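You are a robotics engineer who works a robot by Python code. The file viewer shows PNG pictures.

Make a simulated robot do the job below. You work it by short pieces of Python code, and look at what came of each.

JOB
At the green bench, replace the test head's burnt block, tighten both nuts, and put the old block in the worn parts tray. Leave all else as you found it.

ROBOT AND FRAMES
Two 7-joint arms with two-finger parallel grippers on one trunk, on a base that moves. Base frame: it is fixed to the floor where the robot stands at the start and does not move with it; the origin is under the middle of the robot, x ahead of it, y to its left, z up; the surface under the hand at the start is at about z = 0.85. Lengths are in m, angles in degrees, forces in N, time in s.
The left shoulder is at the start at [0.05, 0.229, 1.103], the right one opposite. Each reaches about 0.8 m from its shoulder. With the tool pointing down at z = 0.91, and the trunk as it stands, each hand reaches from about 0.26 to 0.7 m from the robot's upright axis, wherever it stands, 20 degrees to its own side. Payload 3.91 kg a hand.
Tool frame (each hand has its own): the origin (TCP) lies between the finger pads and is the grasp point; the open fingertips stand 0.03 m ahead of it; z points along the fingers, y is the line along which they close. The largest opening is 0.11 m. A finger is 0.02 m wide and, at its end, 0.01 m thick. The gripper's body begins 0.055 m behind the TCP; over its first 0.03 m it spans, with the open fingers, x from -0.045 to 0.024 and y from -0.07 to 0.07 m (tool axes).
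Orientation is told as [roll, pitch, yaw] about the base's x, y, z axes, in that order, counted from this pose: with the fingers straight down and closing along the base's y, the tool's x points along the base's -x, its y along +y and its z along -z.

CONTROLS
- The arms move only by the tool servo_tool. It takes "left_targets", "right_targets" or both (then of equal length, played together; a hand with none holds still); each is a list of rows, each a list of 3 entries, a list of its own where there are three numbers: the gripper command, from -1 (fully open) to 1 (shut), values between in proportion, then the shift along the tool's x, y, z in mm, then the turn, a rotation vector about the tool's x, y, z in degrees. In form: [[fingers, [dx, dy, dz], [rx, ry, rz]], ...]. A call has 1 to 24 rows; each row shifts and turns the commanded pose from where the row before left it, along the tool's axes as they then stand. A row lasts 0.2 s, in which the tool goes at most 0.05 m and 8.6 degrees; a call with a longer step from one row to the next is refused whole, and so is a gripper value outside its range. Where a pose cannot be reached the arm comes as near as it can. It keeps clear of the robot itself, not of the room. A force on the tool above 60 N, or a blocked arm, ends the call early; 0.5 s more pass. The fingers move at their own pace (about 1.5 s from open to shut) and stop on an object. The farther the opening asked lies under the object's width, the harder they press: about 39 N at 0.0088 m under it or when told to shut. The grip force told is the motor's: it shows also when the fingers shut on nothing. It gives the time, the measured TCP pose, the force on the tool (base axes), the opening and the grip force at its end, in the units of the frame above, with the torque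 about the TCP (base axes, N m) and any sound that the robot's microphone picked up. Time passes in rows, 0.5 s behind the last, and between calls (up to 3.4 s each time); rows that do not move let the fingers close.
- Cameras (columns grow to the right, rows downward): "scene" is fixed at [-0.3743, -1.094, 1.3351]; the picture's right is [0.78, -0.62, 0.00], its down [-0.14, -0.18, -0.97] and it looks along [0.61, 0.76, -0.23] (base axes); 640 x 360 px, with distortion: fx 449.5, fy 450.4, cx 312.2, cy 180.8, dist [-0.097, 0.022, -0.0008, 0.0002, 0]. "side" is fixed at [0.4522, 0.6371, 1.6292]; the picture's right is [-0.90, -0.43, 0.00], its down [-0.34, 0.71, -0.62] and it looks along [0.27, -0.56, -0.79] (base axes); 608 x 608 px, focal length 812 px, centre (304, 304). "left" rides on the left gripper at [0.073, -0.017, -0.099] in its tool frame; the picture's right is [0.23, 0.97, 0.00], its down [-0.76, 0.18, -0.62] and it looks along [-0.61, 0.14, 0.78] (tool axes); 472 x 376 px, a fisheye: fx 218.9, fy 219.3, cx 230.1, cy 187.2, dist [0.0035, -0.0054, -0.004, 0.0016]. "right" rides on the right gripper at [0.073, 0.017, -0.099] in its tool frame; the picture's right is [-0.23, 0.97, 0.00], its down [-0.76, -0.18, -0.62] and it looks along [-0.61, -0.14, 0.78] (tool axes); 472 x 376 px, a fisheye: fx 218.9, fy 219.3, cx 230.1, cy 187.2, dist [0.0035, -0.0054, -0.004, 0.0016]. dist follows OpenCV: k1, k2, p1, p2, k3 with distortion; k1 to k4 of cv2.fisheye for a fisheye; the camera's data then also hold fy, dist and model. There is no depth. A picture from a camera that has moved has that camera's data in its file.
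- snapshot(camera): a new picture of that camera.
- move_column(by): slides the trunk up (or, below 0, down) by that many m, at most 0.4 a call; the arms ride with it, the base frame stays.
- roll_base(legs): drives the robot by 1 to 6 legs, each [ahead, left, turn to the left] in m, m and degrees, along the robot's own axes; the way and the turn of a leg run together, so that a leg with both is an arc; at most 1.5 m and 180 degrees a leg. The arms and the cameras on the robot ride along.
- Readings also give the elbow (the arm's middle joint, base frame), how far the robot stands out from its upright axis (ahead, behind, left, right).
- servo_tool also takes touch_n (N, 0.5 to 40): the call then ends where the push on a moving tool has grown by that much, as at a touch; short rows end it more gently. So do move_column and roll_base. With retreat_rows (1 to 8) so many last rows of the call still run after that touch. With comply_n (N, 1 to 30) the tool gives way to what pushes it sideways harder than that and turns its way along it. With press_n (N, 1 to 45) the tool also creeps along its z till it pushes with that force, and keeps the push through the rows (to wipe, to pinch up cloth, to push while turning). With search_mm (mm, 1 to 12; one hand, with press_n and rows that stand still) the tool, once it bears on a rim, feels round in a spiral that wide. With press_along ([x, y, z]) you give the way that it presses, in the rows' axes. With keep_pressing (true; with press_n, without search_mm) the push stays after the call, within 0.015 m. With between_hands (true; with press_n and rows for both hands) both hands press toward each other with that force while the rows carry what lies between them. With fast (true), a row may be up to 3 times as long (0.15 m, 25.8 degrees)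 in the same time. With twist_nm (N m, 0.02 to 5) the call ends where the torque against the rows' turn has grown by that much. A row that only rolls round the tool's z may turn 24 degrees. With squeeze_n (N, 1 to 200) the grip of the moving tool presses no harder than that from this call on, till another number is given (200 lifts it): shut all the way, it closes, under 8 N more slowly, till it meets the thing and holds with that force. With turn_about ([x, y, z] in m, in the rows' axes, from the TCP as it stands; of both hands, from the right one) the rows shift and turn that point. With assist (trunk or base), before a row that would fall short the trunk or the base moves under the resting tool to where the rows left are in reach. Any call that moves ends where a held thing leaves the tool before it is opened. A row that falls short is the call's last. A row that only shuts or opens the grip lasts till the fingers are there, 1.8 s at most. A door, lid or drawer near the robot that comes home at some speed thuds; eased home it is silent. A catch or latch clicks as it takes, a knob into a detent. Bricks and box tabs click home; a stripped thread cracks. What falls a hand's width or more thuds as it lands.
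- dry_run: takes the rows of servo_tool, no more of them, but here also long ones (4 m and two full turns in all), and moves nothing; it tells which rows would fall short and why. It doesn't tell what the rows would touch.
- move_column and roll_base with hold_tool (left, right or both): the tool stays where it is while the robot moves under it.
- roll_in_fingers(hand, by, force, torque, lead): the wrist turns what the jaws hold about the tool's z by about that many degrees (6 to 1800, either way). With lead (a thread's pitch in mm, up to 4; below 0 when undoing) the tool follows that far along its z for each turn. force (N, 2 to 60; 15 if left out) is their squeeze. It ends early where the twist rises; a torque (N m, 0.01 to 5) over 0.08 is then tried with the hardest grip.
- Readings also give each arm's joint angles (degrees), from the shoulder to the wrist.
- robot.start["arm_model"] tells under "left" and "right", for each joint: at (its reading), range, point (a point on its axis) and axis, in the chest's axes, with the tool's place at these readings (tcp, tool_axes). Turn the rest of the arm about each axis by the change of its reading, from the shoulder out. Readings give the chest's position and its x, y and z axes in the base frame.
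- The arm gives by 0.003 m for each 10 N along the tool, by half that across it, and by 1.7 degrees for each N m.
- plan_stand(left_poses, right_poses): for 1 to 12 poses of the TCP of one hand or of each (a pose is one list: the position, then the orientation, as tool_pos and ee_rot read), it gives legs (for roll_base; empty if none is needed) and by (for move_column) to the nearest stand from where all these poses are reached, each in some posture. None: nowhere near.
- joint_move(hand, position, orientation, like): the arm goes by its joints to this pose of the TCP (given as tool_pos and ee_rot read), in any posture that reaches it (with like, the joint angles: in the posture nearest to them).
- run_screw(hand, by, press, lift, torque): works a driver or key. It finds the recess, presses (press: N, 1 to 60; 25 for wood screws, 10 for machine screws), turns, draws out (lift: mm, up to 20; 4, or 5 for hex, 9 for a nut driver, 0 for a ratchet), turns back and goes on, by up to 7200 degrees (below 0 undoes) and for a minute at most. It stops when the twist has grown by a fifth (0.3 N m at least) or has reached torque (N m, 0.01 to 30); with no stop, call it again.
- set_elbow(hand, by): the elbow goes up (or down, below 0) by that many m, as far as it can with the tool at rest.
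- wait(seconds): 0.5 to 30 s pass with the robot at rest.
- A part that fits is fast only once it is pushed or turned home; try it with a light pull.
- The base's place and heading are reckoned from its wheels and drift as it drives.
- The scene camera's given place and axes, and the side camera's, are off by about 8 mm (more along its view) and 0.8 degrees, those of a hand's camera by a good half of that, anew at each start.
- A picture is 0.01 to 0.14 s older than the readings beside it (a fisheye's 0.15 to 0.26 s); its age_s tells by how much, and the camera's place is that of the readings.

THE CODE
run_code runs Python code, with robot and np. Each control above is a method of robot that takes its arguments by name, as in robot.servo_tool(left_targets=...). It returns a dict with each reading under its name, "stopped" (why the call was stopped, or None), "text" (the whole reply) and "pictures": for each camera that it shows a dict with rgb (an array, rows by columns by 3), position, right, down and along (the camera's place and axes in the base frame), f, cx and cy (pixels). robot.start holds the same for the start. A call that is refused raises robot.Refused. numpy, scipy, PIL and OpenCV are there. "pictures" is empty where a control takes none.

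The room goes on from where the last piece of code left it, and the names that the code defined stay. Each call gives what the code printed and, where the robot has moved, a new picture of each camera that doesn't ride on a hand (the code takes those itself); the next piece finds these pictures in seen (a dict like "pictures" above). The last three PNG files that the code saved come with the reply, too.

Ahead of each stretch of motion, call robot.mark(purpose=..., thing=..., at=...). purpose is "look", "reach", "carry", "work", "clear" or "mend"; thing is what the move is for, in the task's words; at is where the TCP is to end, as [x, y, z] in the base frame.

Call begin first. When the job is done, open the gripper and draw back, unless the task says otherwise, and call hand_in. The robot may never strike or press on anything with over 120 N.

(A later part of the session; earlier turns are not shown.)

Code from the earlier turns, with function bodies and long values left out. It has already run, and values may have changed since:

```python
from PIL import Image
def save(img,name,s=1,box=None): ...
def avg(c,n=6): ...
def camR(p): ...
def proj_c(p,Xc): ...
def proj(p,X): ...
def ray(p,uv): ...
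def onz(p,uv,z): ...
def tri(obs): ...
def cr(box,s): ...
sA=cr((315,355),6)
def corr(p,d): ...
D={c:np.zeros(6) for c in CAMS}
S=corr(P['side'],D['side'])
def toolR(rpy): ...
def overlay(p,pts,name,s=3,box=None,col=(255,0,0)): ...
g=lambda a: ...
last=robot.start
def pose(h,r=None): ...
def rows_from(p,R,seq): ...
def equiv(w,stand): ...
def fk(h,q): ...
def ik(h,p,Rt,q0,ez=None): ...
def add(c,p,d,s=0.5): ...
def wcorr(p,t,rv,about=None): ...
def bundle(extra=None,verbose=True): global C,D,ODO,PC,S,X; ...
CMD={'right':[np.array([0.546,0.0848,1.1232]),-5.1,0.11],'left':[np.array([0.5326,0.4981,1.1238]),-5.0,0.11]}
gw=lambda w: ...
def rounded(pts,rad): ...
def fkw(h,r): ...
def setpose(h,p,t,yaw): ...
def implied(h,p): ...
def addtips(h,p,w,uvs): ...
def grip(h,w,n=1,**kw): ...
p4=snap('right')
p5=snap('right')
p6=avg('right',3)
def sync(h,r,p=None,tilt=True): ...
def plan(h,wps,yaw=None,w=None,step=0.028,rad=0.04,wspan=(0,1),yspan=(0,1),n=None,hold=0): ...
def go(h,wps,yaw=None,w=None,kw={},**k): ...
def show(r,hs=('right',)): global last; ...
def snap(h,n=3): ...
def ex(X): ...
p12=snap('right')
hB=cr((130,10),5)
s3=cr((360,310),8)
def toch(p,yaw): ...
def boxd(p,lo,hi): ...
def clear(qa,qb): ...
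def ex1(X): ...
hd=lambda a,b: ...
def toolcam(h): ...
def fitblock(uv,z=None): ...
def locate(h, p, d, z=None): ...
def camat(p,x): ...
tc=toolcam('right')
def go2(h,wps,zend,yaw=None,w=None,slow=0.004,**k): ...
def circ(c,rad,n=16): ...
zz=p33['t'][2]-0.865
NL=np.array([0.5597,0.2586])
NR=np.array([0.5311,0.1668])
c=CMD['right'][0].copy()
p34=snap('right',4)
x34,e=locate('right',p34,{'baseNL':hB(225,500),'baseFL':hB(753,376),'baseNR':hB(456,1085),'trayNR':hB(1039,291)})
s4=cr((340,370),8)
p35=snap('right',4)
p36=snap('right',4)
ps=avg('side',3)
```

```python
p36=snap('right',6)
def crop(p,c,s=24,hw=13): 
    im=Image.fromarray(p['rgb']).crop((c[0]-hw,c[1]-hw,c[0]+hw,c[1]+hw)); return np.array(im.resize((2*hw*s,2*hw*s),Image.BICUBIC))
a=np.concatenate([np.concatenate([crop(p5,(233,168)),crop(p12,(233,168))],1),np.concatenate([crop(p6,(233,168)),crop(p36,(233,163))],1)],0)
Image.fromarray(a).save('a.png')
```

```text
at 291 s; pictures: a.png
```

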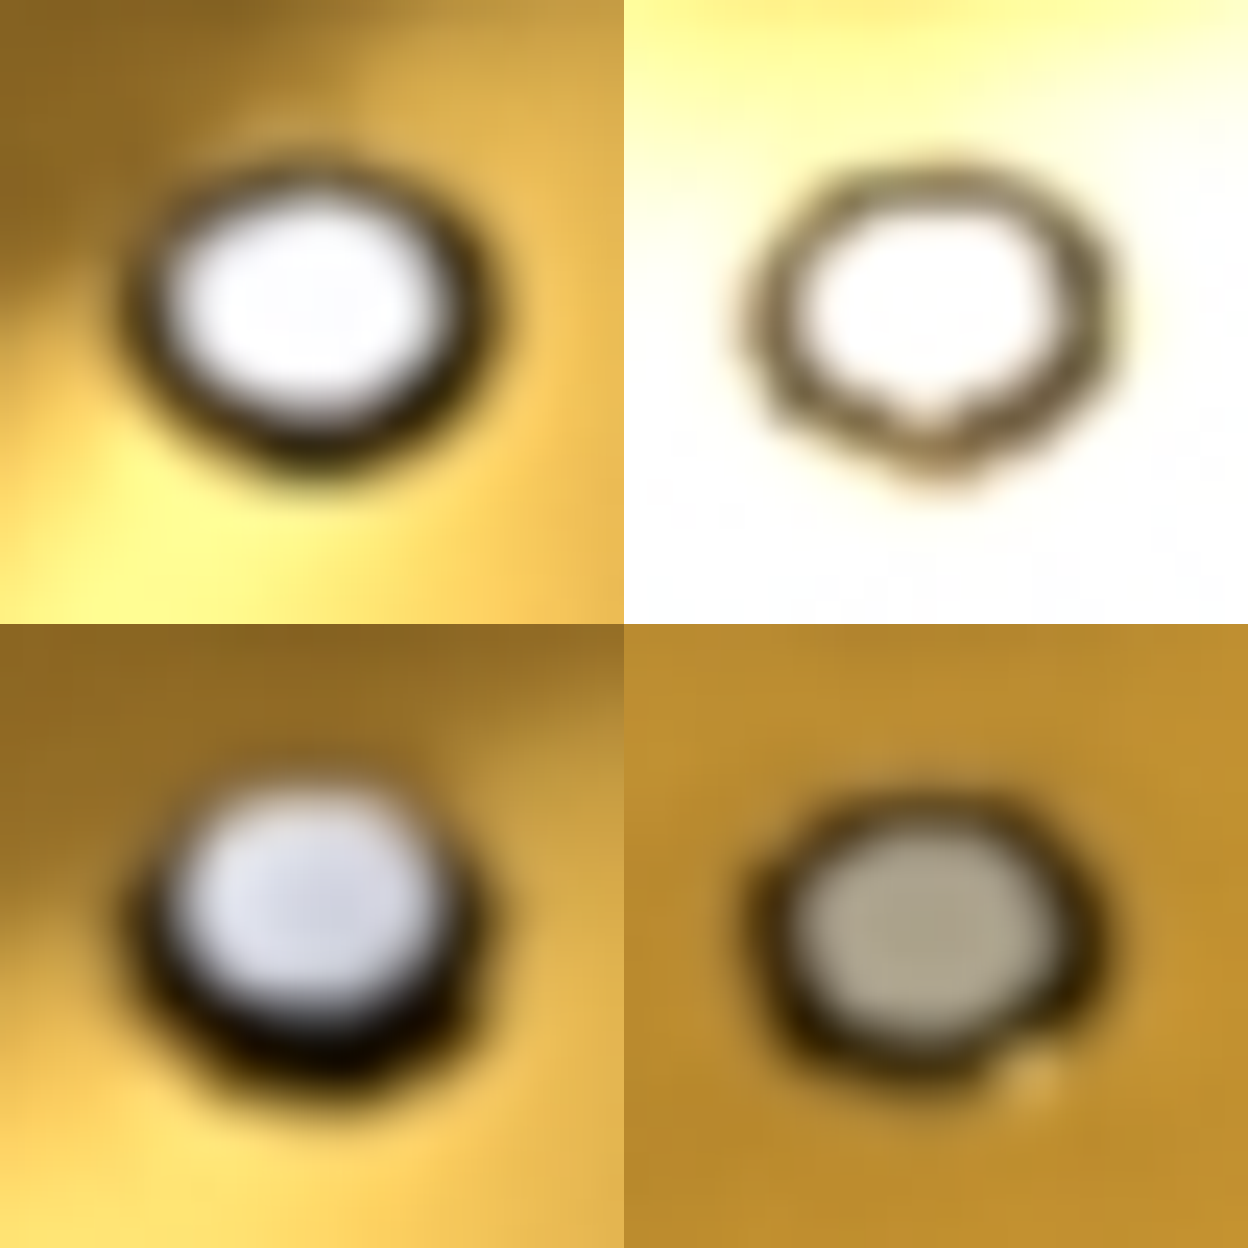

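```python
sync('right',last,p36,tilt=False); CMD['right'][2]=0.0444; c=CMD['right'][0].copy(); print(CMD['right'])
NA=np.array([0.5053,0.0955])
robot.mark(purpose='reach',thing='first nut',at=[*NA,0.883])
r=go2('right',[[c[0],c[1],0.978],[*NA,0.972],[*NA,0.912]],0.902,yaw=-25,w=0.0444,rad=0.022,yspan=(0.1,0.9),step=0.03)
p37=snap('right',4); print(p37['t'])
overlay(corr(p37,D['right']),[[*NA,0.865],[*p37['t'][:2],0.865],X['baseNR']],'a.png',5,(130,10,350,250))
ps=avg('side',3); overlay(dict(S,rgb=ps['rgb']),circ([*NL,0.9164],0.015)+[X['baseNR']]+[X[k] for k in X if k[:3]=='bar'],'b.png',8,(340,370,490,510))
```

```text
[array([0.5606, 0.2582, 0.9367]), 34.1, 0.0444]
time: 293.8 | right_tool_pos: [0.5054, 0.0953, 0.9027] | right_ee_rot: [0.0, -0.2, -25.0] | right_ft_force: [0.2, -0.3, 0.0] | right_ft_torque: [0.0, 0.01, -0.04] | right_width: 0.0444 | right_grasp_force: 0.0 | right_joint angles: [92.5, 14.5, -94.0, 104.6, -88.5, 86.1, -69.9] | right joints allow a turn about the tool's z of: [240.0, -100.0]
rows 15 aim [array([0.5053, 0.0955, 0.902 ]), -25, 0.0444] err mm [ 0.1 -0.2  0.7] [1.2 0.4 0.5]
[0.5059 0.0961 0.9019]
at 294 s; pictures: scene, side, a.png, b.png
```

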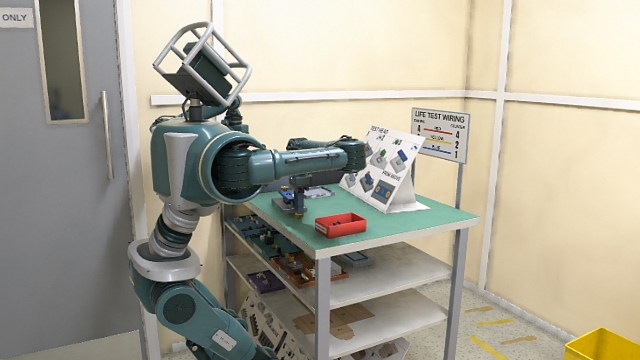

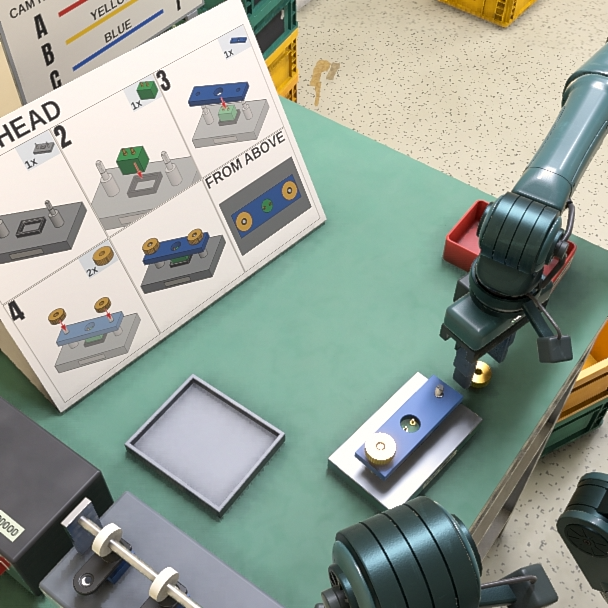

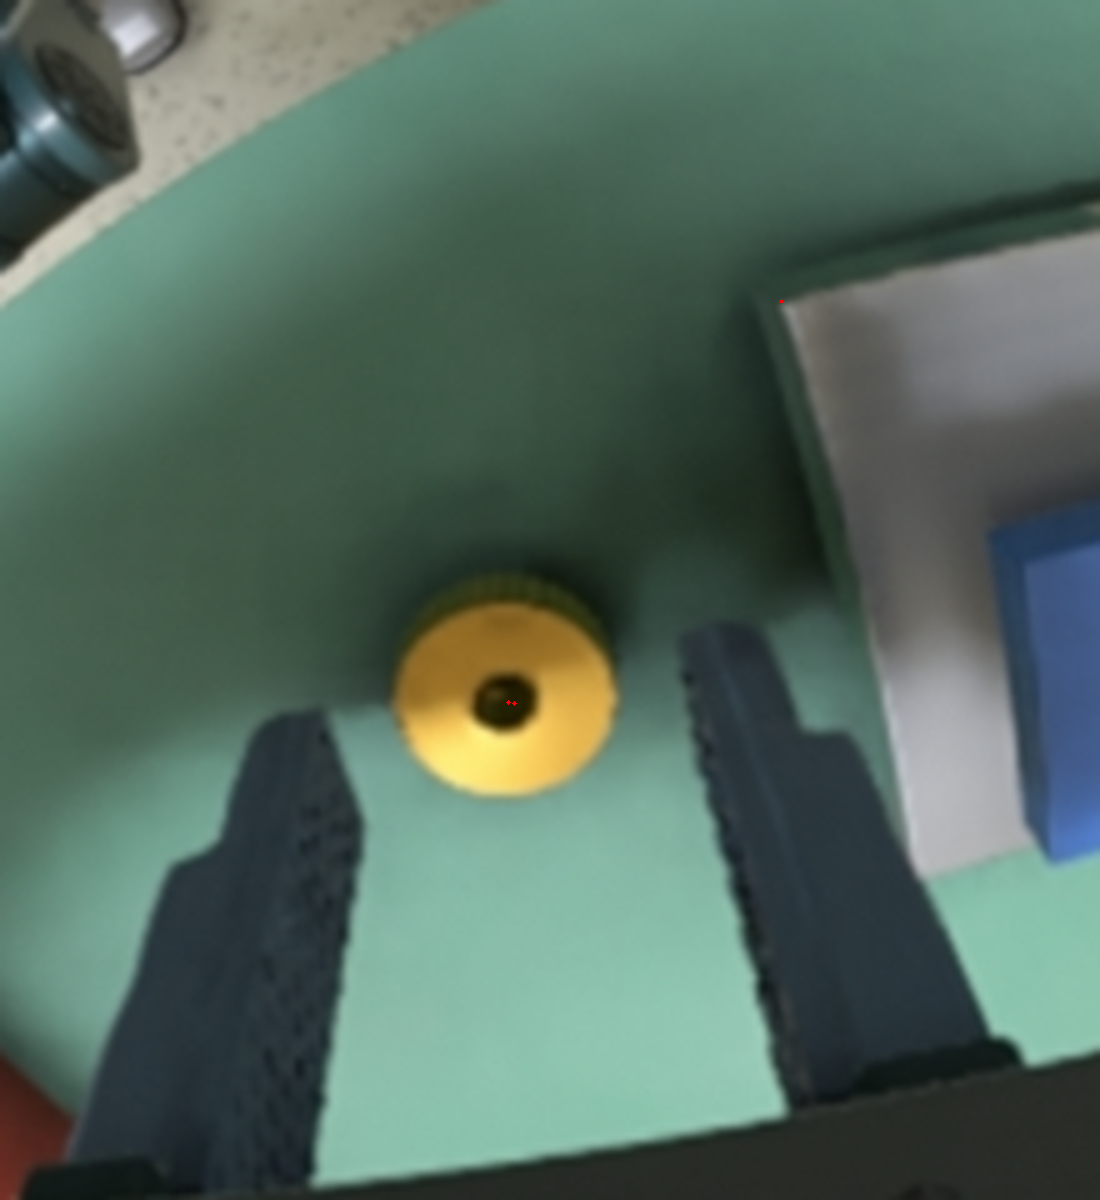

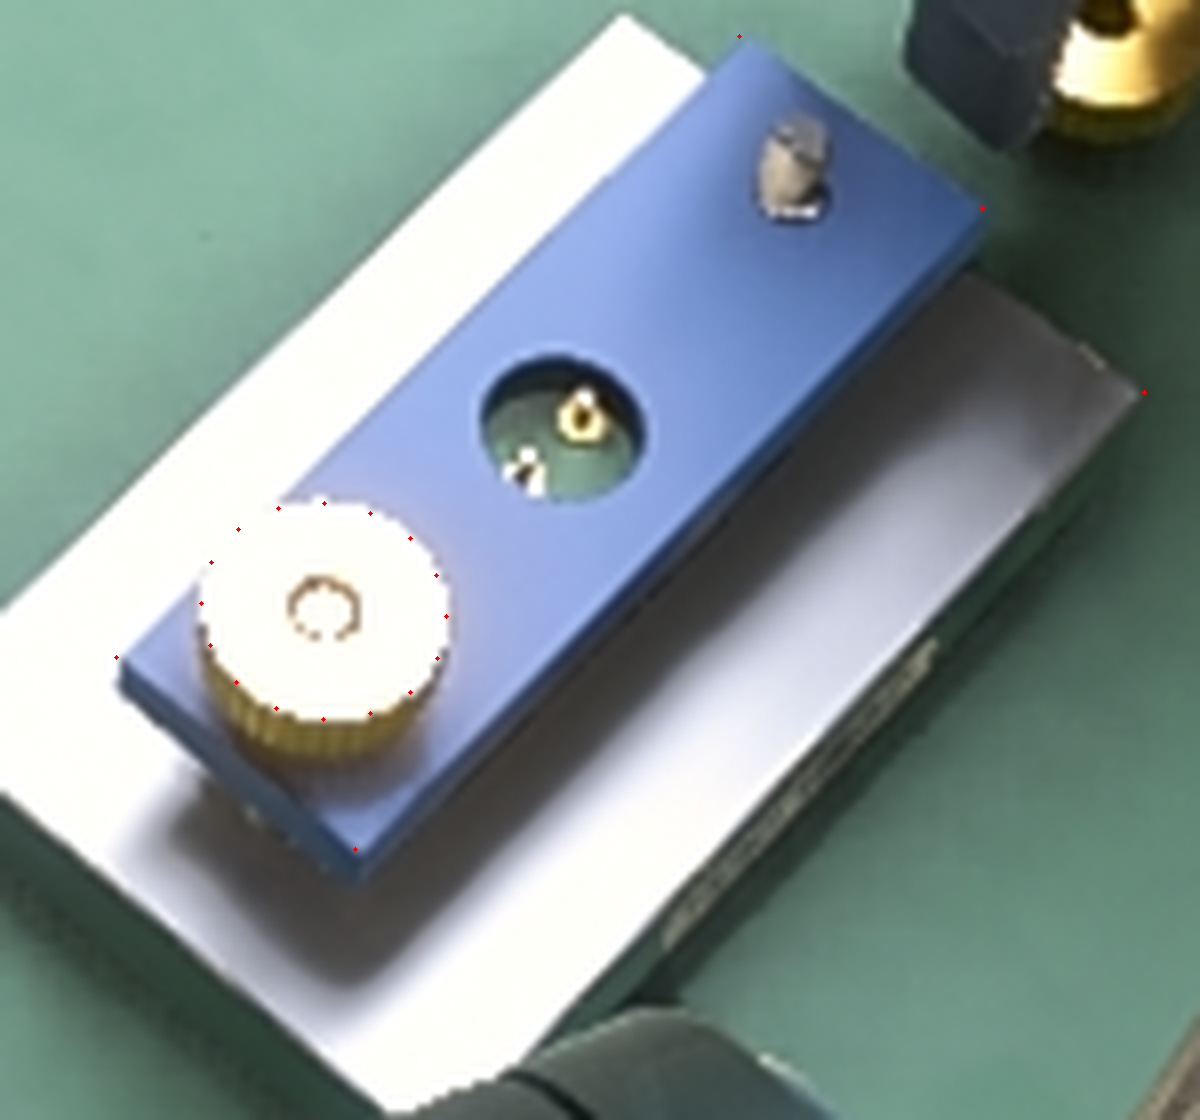

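```python
v=onz(tc,hB(505,703),0.902-0.865); print(v)
CMD['right'][0]=np.array([0.5056,0.0958,0.902])
tgt=CMD['right'][0][:2]+(toolR([0,0,-25])@v)[:2]
r=go('right',[[*tgt,0.8828]],w=0.039,step=0.007,hold=1)
assert abs(r['right_ft_force'][2])<3
r=grip('right',0,3)
assert 0.026<r['right_width']<0.031
p38=snap('right',4); print(p38['t']); zz=p38['t'][2]-0.865
overlay(dict(tc,rgb=g(p38['rgb'])),circ([0,0,zz],0.015)+circ([0,0,zz],0.0043,8)+[[0,0,zz]],'a.png',12,(195,125,275,200))
c=CMD['right'][0].copy()
robot.mark(purpose='carry',thing='first nut',at=[*NR,0.940])
r=go2('right',[[c[0],c[1],0.972],[*NR,0.976],[*NR,0.964]],0.9528,yaw=-50,rad=0.025,step=0.028)
p39=snap('right',4); print(p39['t'])
overlay(corr(p39,D['right']),[X[k] for k in X if k[:4] in('base','stud')],'b.png',5,(150,0,370,240))
ps=avg('side',3); overlay(dict(S,rgb=ps['rgb']),circ([*NR,p39['t'][2]-zz],0.015),'c.png',8,(360,320,510,460))
```

```text
[ 0.0004 -0.0012  0.037 ]
time: 295.1 | right_tool_pos: [0.5044, 0.0939, 0.8818] | right_ee_rot: [0.0, -0.1, -25.0] | right_ft_force: [-0.1, -1.0, 0.2] | right_ft_torque: [0.03, -0.02, 0.0] | right_width: 0.0382 | right_grasp_force: 0.1 | right_joint angles: [90.7, 14.8, -95.7, 104.9, -90.8, 84.5, -69.8] | right joints allow a turn about the tool's z of: [240.0, -100.0]
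rows 5 aim [array([0.5047, 0.0949, 0.8828]), -25, 0.039] err mm [-0.3207 -0.9569 -1.    ] [ 0.8 -1.4  0.2]
time: 296.3 | right_tool_pos: [0.5045, 0.0939, 0.882] | right_ee_rot: [0.0, -0.1, -25.0] | right_ft_force: [-0.1, 0.5, 0.0] | right_mean force: [-0.02, 0.03, 0.23] | right_ft_torque: [0.0, -0.01, 0.0] | right_width: 0.0278 | right_grasp_force: 38.6 | right_joint angles: [90.7, 14.8, -95.7, 104.9, -90.8, 84.5, -69.8] | right joints allow a turn about the tool's z of: [240.0, -100.0]
[0.505 0.094 0.882]
time: 298.6 | right_tool_pos: [0.5304, 0.1656, 0.9531] | right_ee_rot: [-0.1, 0.0, -49.7] | right_ft_force: [0.1, -0.1, 0.4] | right_ft_torque: [0.01, 0.01, -0.01] | right_width: 0.0278 | right_grasp_force: 38.7 | right_joint angles: [98.1, 1.0, -91.2, 87.9, -81.9, 89.2, -48.5] | right joints allow a turn about the tool's z of: [250.0, -120.0]
rows 11 aim [array([0.5311, 0.1668, 0.9528]), -50, 0] err mm [-0.7 -1.2  0.3] [ 0.6 -0.8 -0.3]
[0.5308 0.1663 0.9522]
at 299 s; pictures: scene, side, a.png, b.png, c.png
```

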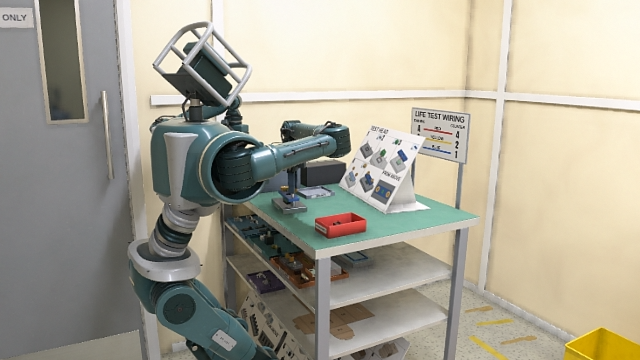

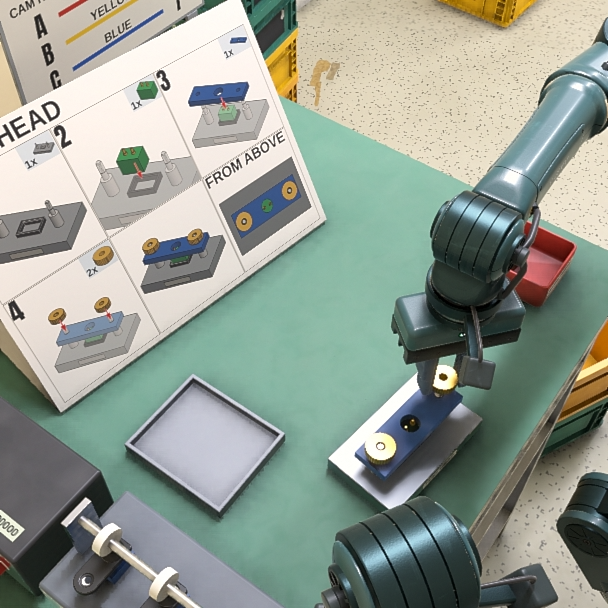

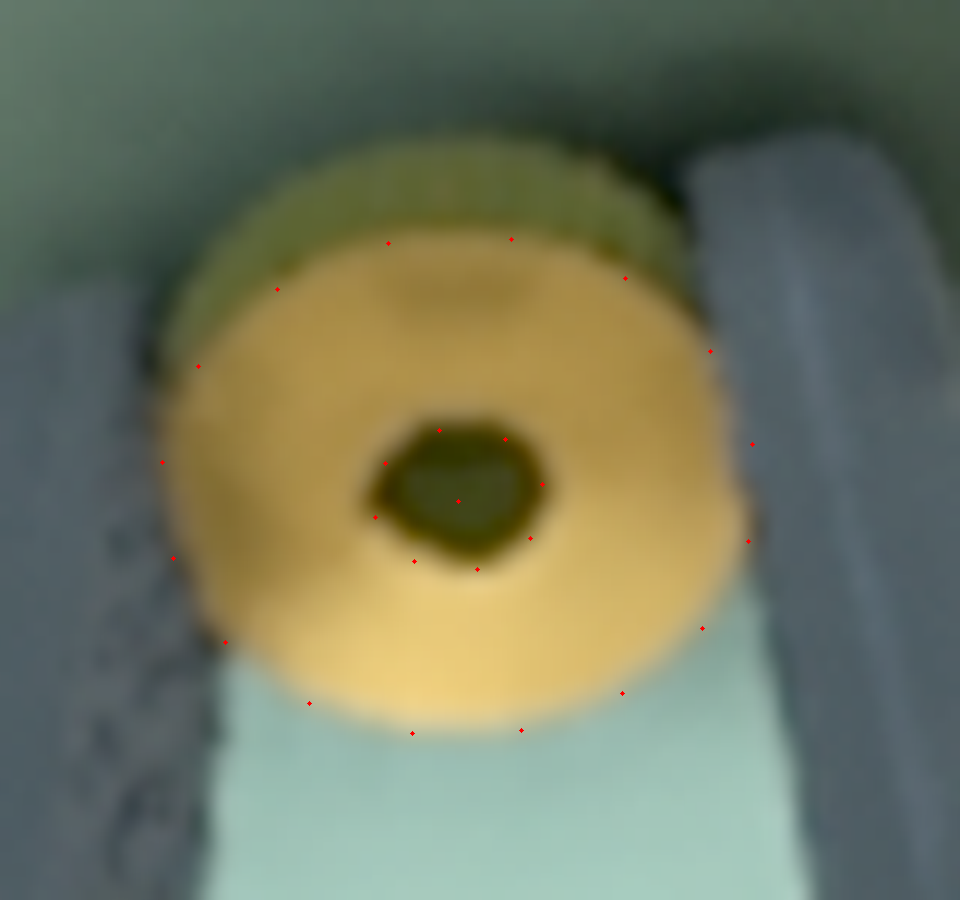

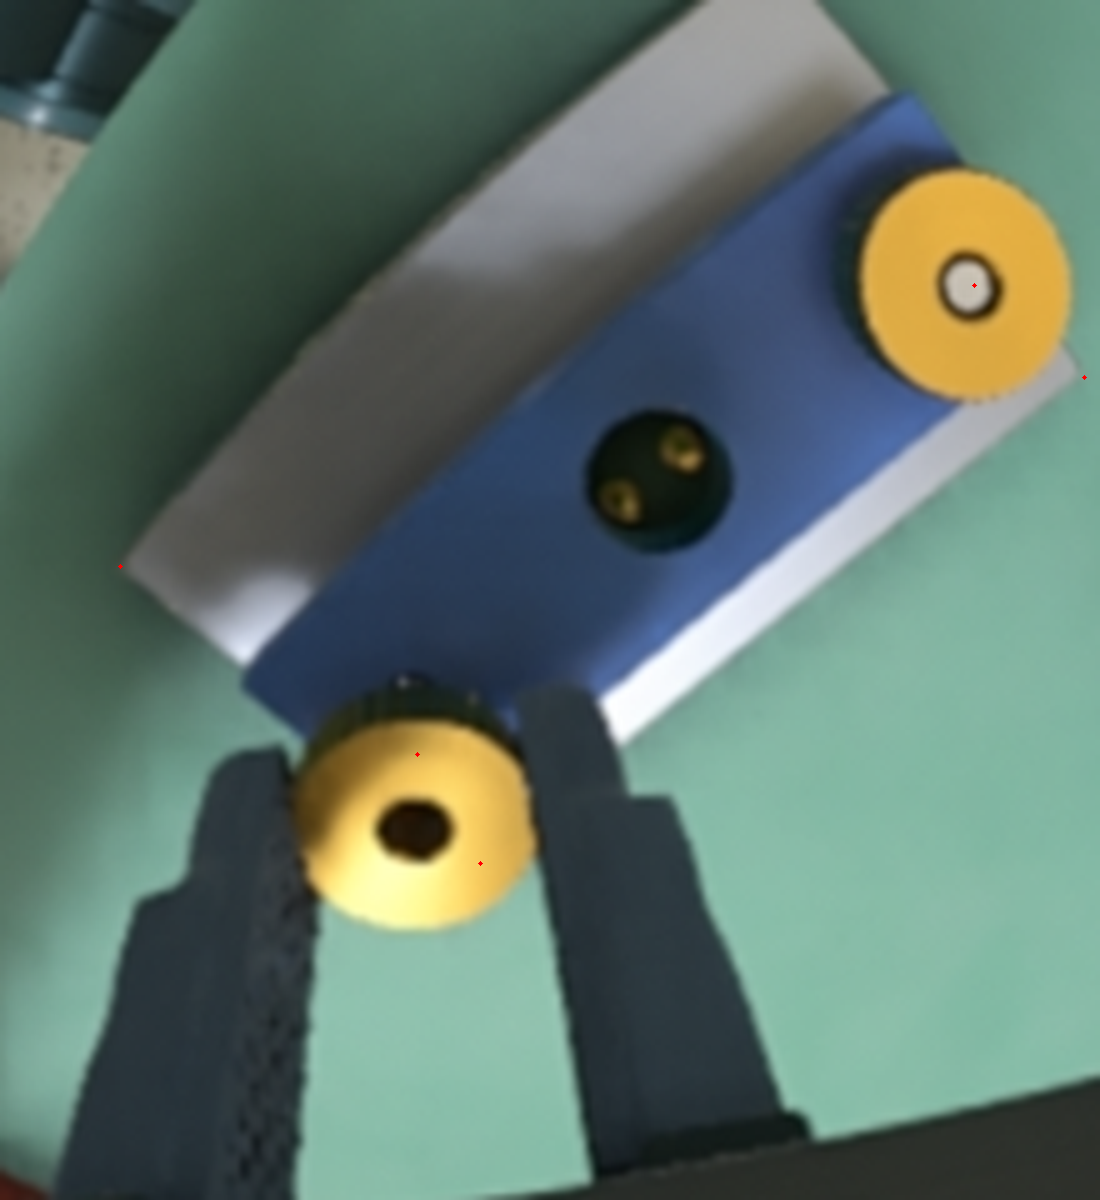

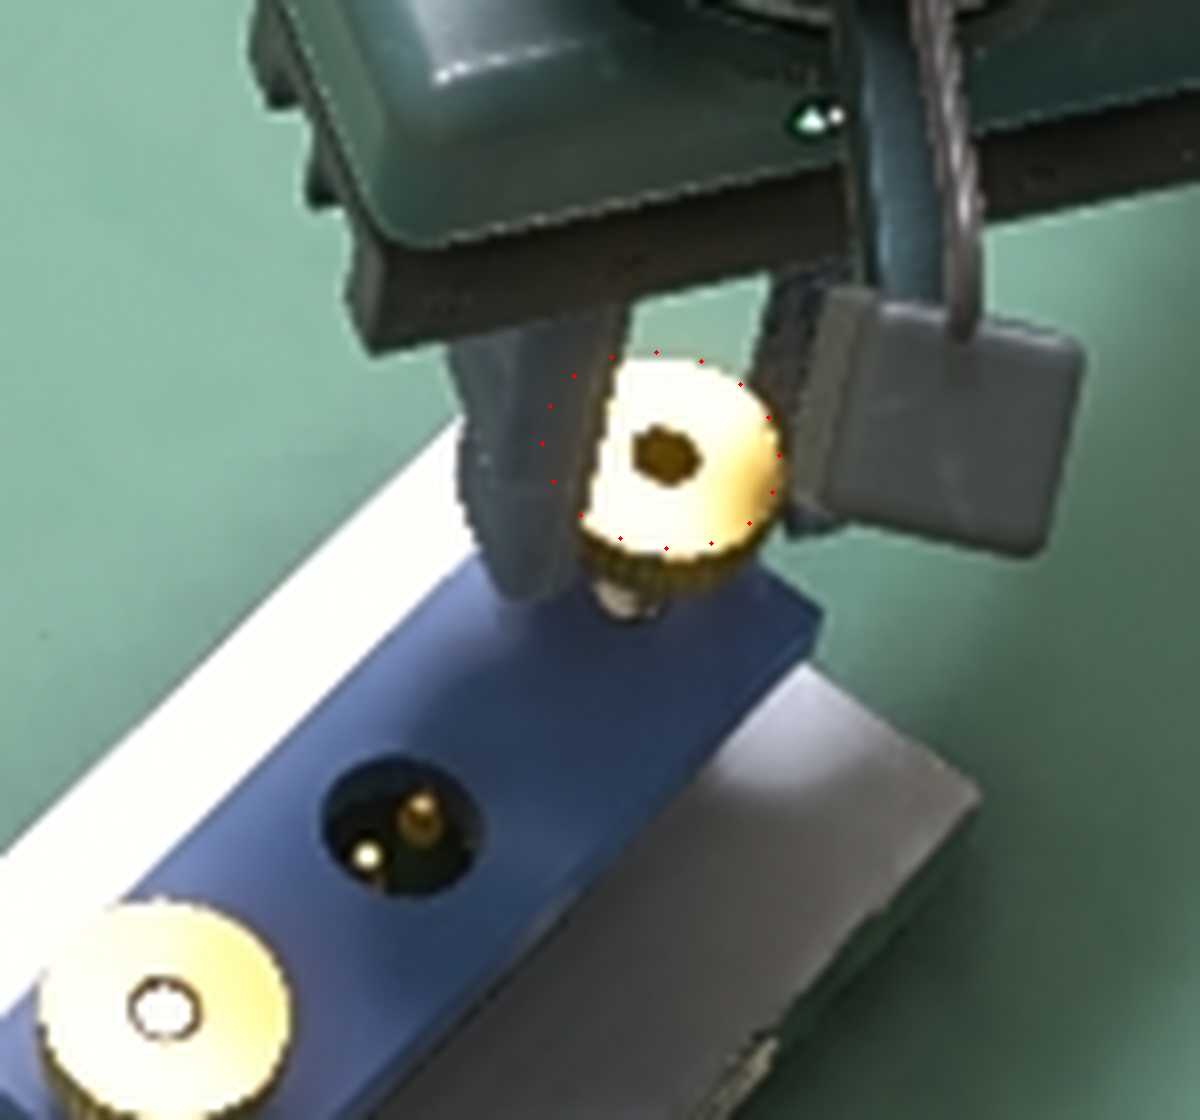

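```python
hI=cr((150,0),5); s5=cr((360,320),8)
x39,e=locate('right',p39,{'baseNR':hI(120,567),'baseFL':hI(1081,373),'studL':hI(968,287)}); print(x39,e)
ns=onz(S,s5(666,455),p39['t'][2]-0.0178); print(ns,onz(S,s3(641,611),0.9157),onz(S,sA(753,188),0.9164))
cur=(x39[:2]+ns[:2])/2
CMD['right'][0]=np.array([*cur,0.9523])
r=go('right',[[*NR,0.951],[*NR,0.937]],step=0.0025,rad=0.0003,kw=dict(touch_n=3))
p40=snap('right',4); print(p40['t'])
save(g(p40['rgb']),'a.png',5,(150,0,370,240))
```

```text
[  0.5309   0.1665   0.9527 -49.7854] 1.5
[0.5303 0.1668 0.9344] [0.5313 0.1666 0.9157] [0.5309 0.1668 0.9164]
time: 300.7 | right_tool_pos: [0.5319, 0.167, 0.9404] | right_ee_rot: [-0.1, 0.0, -49.7] | right_ft_force: [0.5, -1.2, 0.3] | right_ft_torque: [0.0, -0.01, -0.01] | right_width: 0.0277 | right_grasp_force: 39.2 | right_joint angles: [97.0, 1.0, -92.2, 88.1, -83.0, 88.1, -48.4] | right joints allow a turn about the tool's z of: [220.0, -120.0] | stopped in row 8 (right hand): the force on the tool changed by as much as was asked; the commanded pose now lies on the row's line, as far along as the tool got
rows 8 aim [array([0.5311, 0.1668, 0.937 ]), -50, 0] err mm [0.8 0.2 3.4] [ 1.1 -0.9  3.3]
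[0.5317 0.1668 0.94  ]
at 301 s; pictures: scene, side, a.png
```

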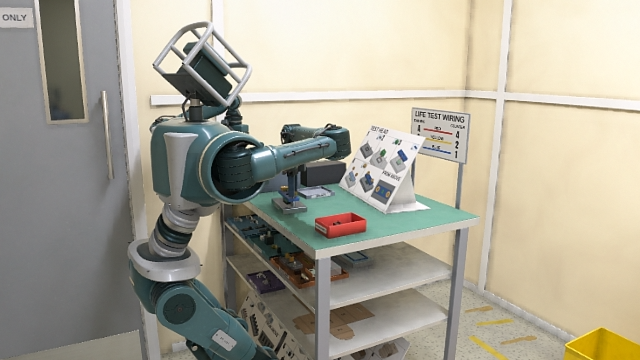

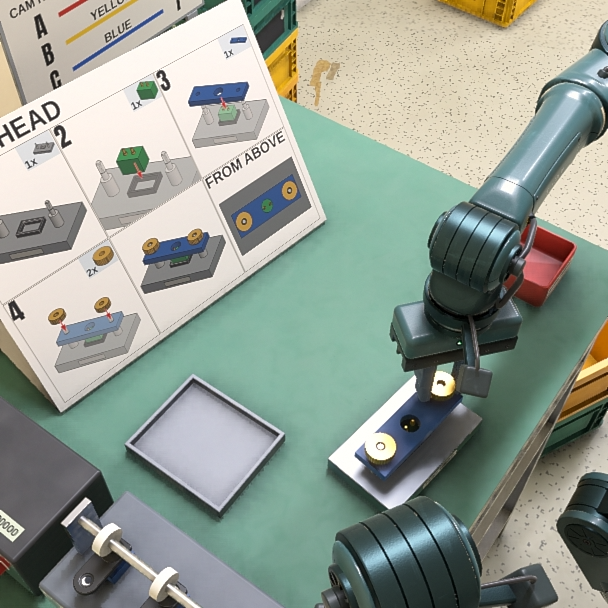

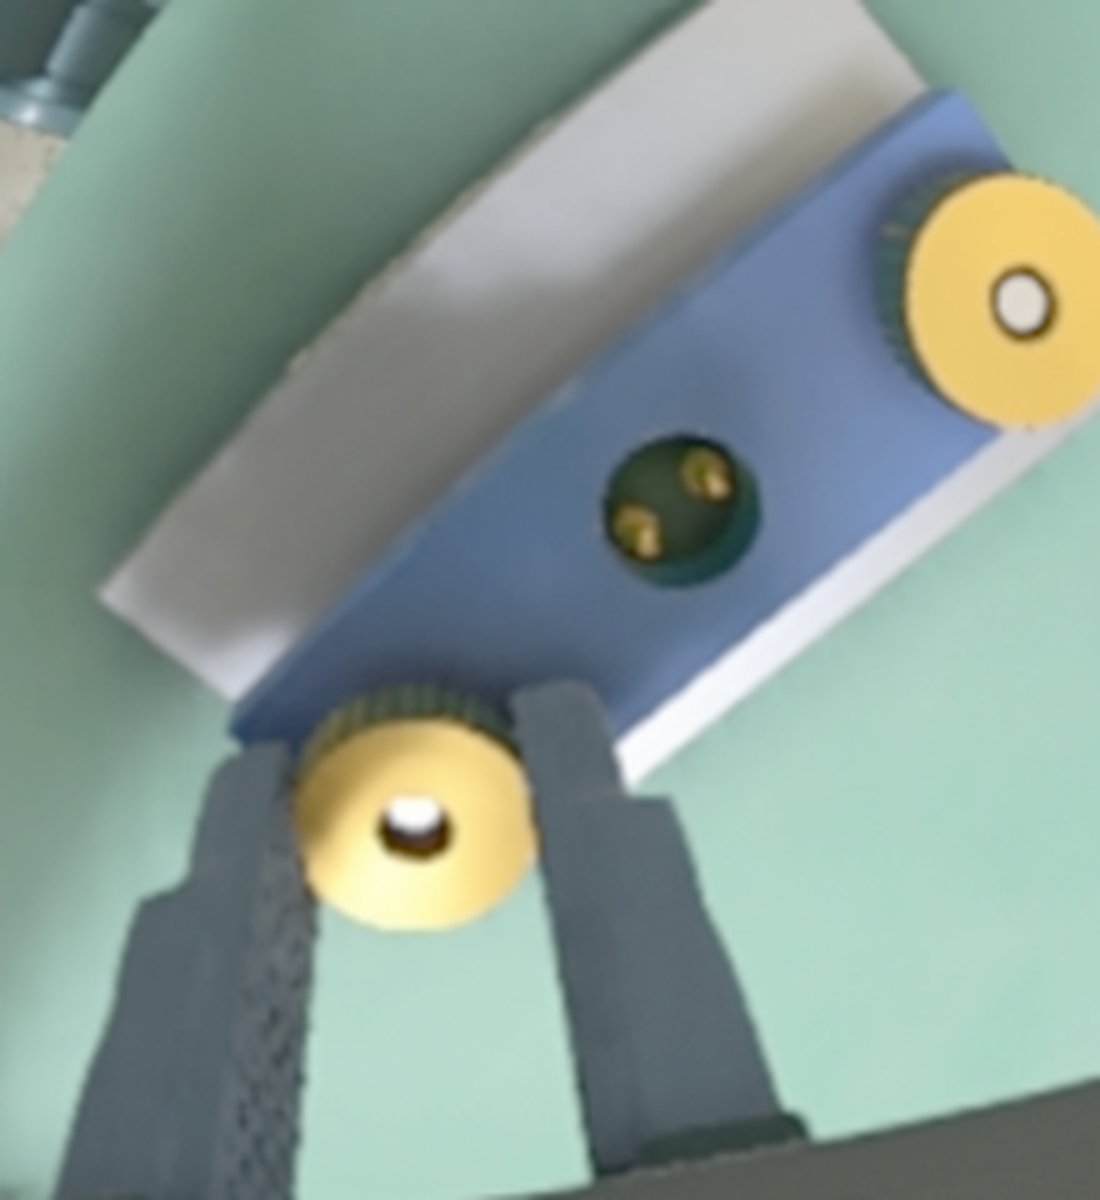

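```python
robot.mark(purpose='work',thing='first nut',at=[*NR,0.935])
r=show(robot.roll_in_fingers(hand='right',by=1800,lead=1.5))
p41=snap('right',4); print(p41['t'])
save(p41['rgb'],'a.png',5,(130,10,350,250))
a=np.concatenate([crop(p5,(233,168)),crop(p41,(233,164))],1); Image.fromarray(a).save('b.png')
```

```text
time: 366.6 | right_tool_pos: [0.5302, 0.1667, 0.9381] | right_ee_rot: [0.3, -0.2, -81.0] | right_ft_force: [0.0, -0.1, -0.2] | right_mean force: [0.12, -0.02, -0.15] | right_ft_torque: [0.01, 0.0, -0.02] | right_width: 0.0435 | right_grasp_force: 0.0 | right_joint angles: [93.5, 1.0, -89.1, 88.3, -86.8, 91.1, -16.6] | fingers rolled: 1469.0 | strokes: 12 | stopped: it turns too hard, or the strokes slip, at about 0.45 N m
[0.5313 0.1665 0.9367]
at 367 s; pictures: scene, side, a.png, b.png
```

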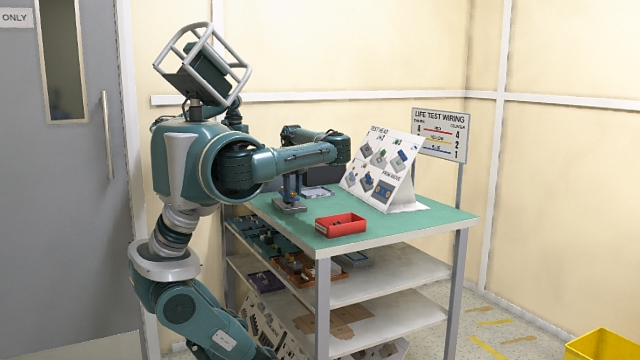

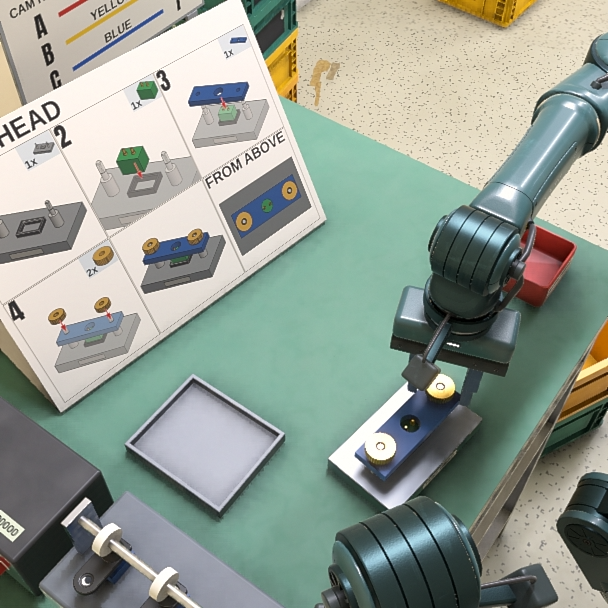

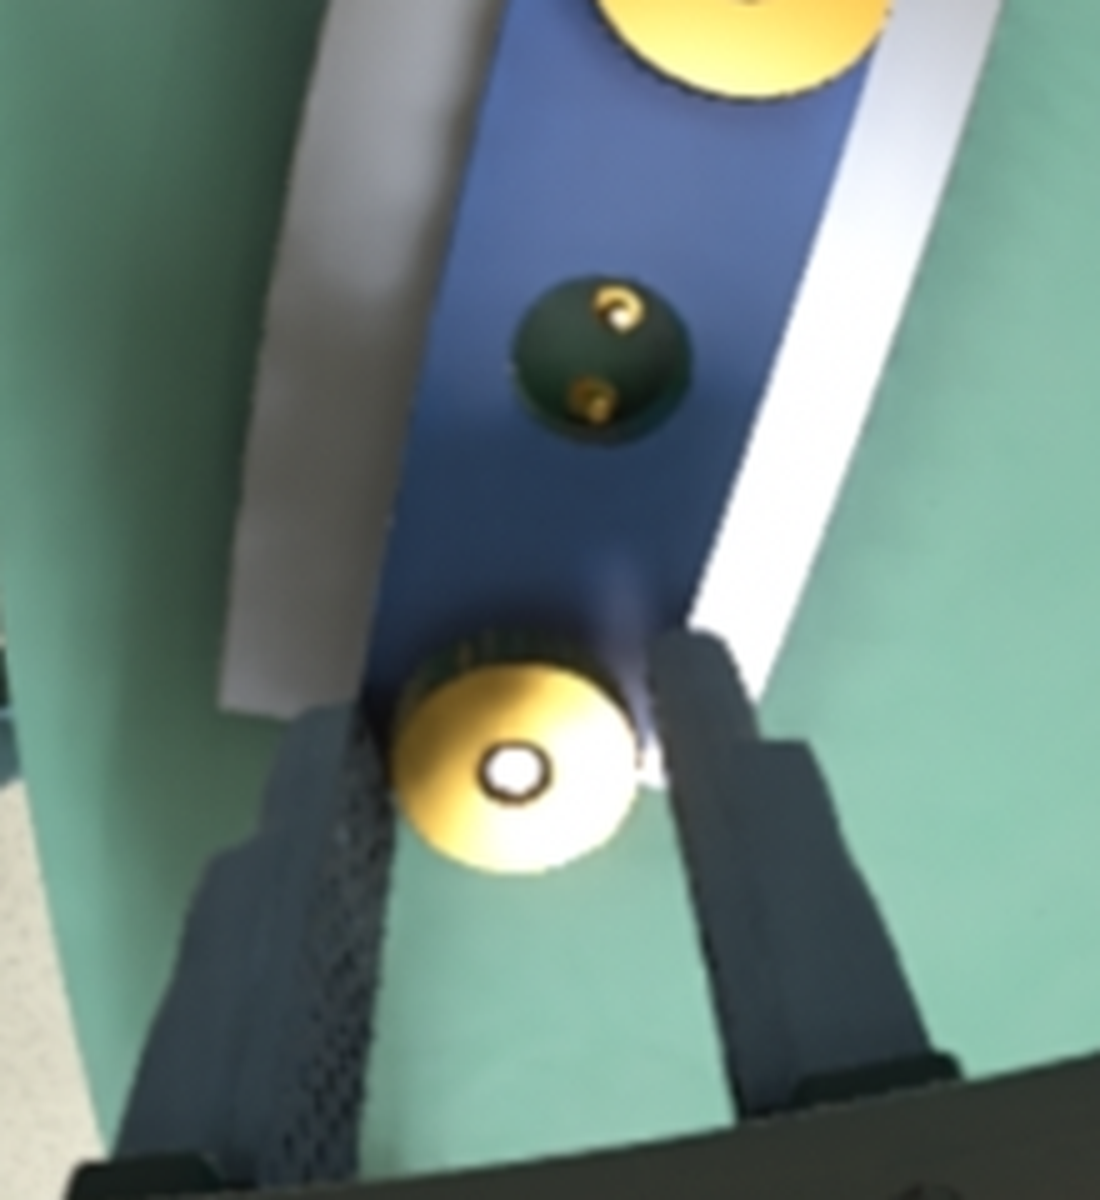

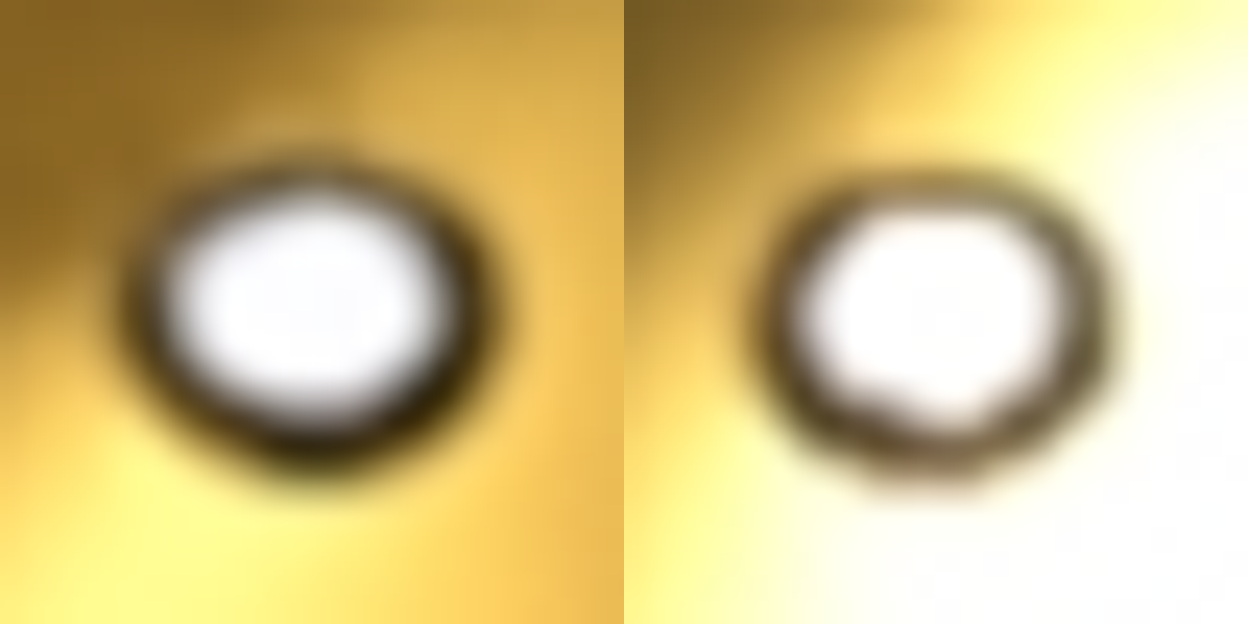

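```python
r=show(robot.servo_tool(right_targets=[[gw(0.036),[0,0,2.5],[0,0,0]],[1,[0,0,0],[0,0,0]],[1,[0,0,0],[0,0,0]]]))
y0=r['right_ee_rot'][2]; p42=avg('right',4)
r=show(robot.servo_tool(right_targets=[[1,[0,0,0],[0,0,1.0]]]*15,twist_nm=0.55))
print('turned',y0-r['right_ee_rot'][2])
p43=snap('right',4)
Image.fromarray(np.concatenate([crop(p42,(233,162),9,34),crop(p43,(233,162),9,34)],1)).save('a.png')
```

```text
time: 367.5 | right_tool_pos: [0.5316, 0.1654, 0.9337] | right_ee_rot: [0.2, -0.2, -81.0] | right_ft_force: [-0.4, -0.7, 1.7] | right_mean force: [0.32, -0.37, 1.61] | right_ft_torque: [0.0, -0.05, 0.06] | right_width: 0.0285 | right_grasp_force: 39.2 | right_joint angles: [93.3, 1.0, -89.3, 88.3, -87.0, 91.0, -16.6] | right joints allow a turn about the tool's z of: [190.0, -150.0]
time: 371.5 | right_tool_pos: [0.5316, 0.1657, 0.9335] | right_ee_rot: [0.2, -0.3, -95.5] | right_ft_force: [-1.3, -1.6, -0.1] | right_ft_torque: [-0.02, -0.05, 0.15] | right_width: 0.028 | right_grasp_force: 38.8 | right_joint angles: [93.5, 0.8, -89.5, 88.0, -86.7, 91.0, -2.3] | right joints allow a turn about the tool's z of: [170.0, -170.0]
turned 14.5
at 372 s; pictures: scene, side, a.png
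```

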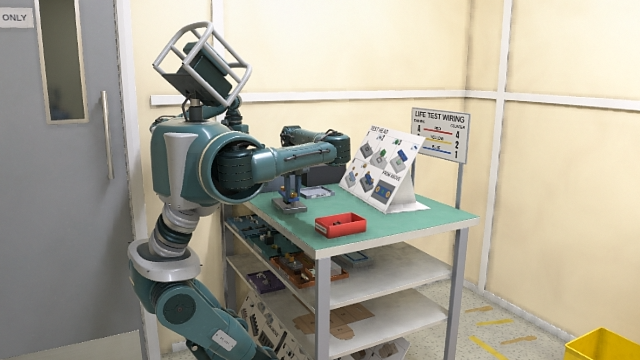

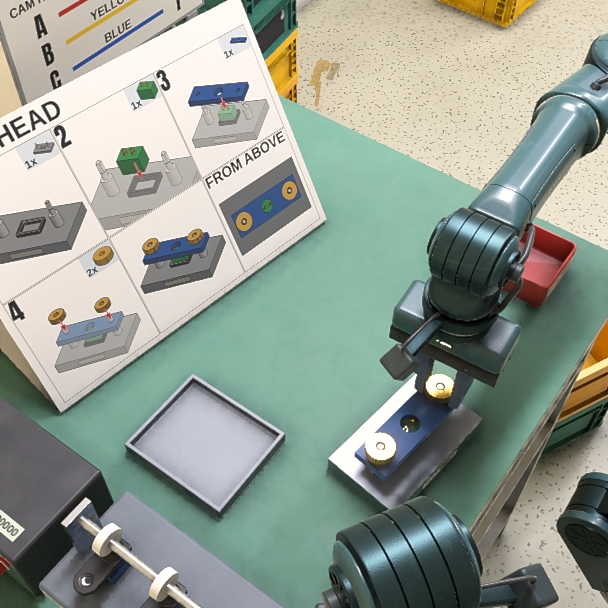

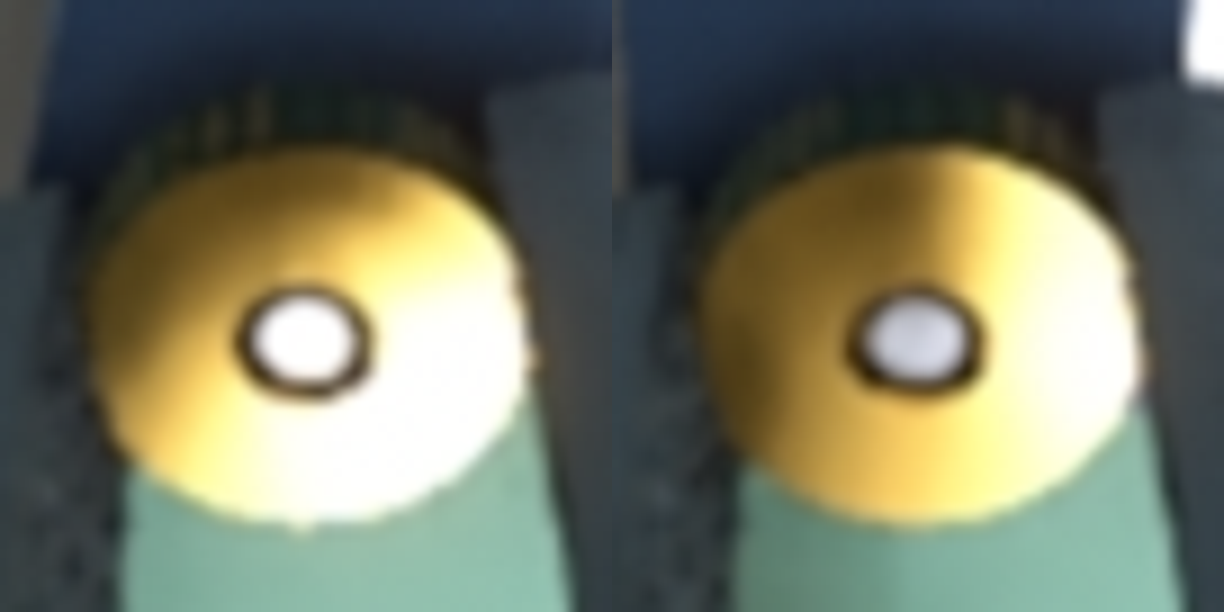

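```python
from scipy.ndimage import map_coordinates
p44=snap('right',8)
def ringshape(p,z,guess=(0,0),verbose=True):
    im=p['rgb'].astype(float)[:,:,0]
    c=np.array([*guess,z],float); A_=np.linspace(0,2*np.pi,72,endpoint=False); rr=np.linspace(0.003,0.0065,36)
    for it in range(3):
        rad=[]
        for a in A_:
            uv=proj(tc,c+rr[:,None]*np.array([np.cos(a),np.sin(a),0])); v=map_coordinates(im,[uv[:,1],uv[:,0]],order=3)
            i=np.argmin(v[:24]); h=(v[i]+v[-4:].mean())/2; j=i+np.argmax(v[i:]>h); rad.append(np.interp(h,v[j-1:j+1],rr[j-1:j+1]))
        F=np.fft.rfft(rad)/36; c[:2]+=[F[1].real,-F[1].imag]
    if verbose: print((c*1000).round(2),'r',round(F[0].real*500,2),[(k,round(abs(F[k])*1000,3),round(-np.degrees(np.angle(F[k]))/k,1)) for k in (5,6,7,8)])
    return c
def knurl(p,c):
    im=p['rgb'].astype(float); A_=np.radians(np.linspace(-60,60,600)); zs=np.linspace(-0.002,0.011,60)
    pts=np.array([[c[0]+0.015*np.cos(a),c[1]+0.015*np.sin(a),c[2]+z] for z in zs for a in A_]); uv=proj(tc,pts)
    v=map_coordinates(im.mean(2),[uv[:,1],uv[:,0]],order=3).reshape(60,600); m=v[22:42].mean()
    return np.clip(v/m*100,0,255).astype(np.uint8)
ks=[]
for n,p,z in [('p41',p41,0.0195),('p42',p42,0.018),('p43',p43,0.018),('p44',p44,0.018),('p4',p4,0.0152),('p5',p5,0.0152)]:
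    print(n,end=' '); c=ringshape(p,z); ks.append(knurl(p,c))
save(np.concatenate(ks,0),'a.png',2)
Image.fromarray(np.concatenate([crop(p42,(233,166)),crop(p44,(233,166))],1)).save('b.png')
```

```text
p41 [ 0.05 -0.21 19.5 ] r 4.74 [(5, np.float64(0.04), np.float64(-21.4)), (6, np.float64(0.019), np.float64(-4.6)), (7, np.float64(0.035), np.float64(-20.8)), (8, np.float64(0.006), np.float64(-1.1))]
p42 [-0.19 -0.25 18.  ] r 4.77 [(5, np.float64(0.016), np.float64(-2.8)), (6, np.float64(0.021), np.float64(-24.1)), (7, np.float64(0.035), np.float64(-22.7)), (8, np.float64(0.02), np.float64(-0.4))]
p43 [-0.17 -0.3  18.  ] r 4.77 [(5, np.float64(0.021), np.float64(18.3)), (6, np.float64(0.032), np.float64(21.0)), (7, np.float64(0.029), np.float64(-23.0)), (8, np.float64(0.016), np.float64(5.0))]
p44 [-0.17 -0.29 18.  ] r 4.78 [(5, np.float64(0.021), np.float64(16.7)), (6, np.float64(0.032), np.float64(20.3)), (7, np.float64(0.025), np.float64(-23.5)), (8, np.float64(0.015), np.float64(5.6))]
p4 [ 0.15 -0.12 15.2 ] r 4.69 [(5, np.float64(0.021), np.float64(-19.0)), (6, np.float64(0.01), np.float64(15.0)), (7, np.float64(0.035), np.float64(-18.4)), (8, np.float64(0.047), np.float64(13.7))]
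p5 [ 0.15 -0.15 15.2 ] r 4.82 [(5, np.float64(0.033), np.float64(-32.6)), (6, np.float64(0.031), np.float64(14.2)), (7, np.float64(0.008), np.float64(10.9)), (8, np.float64(0.021), np.float64(11.5))]
at 372 s; pictures: a.png, b.png
```

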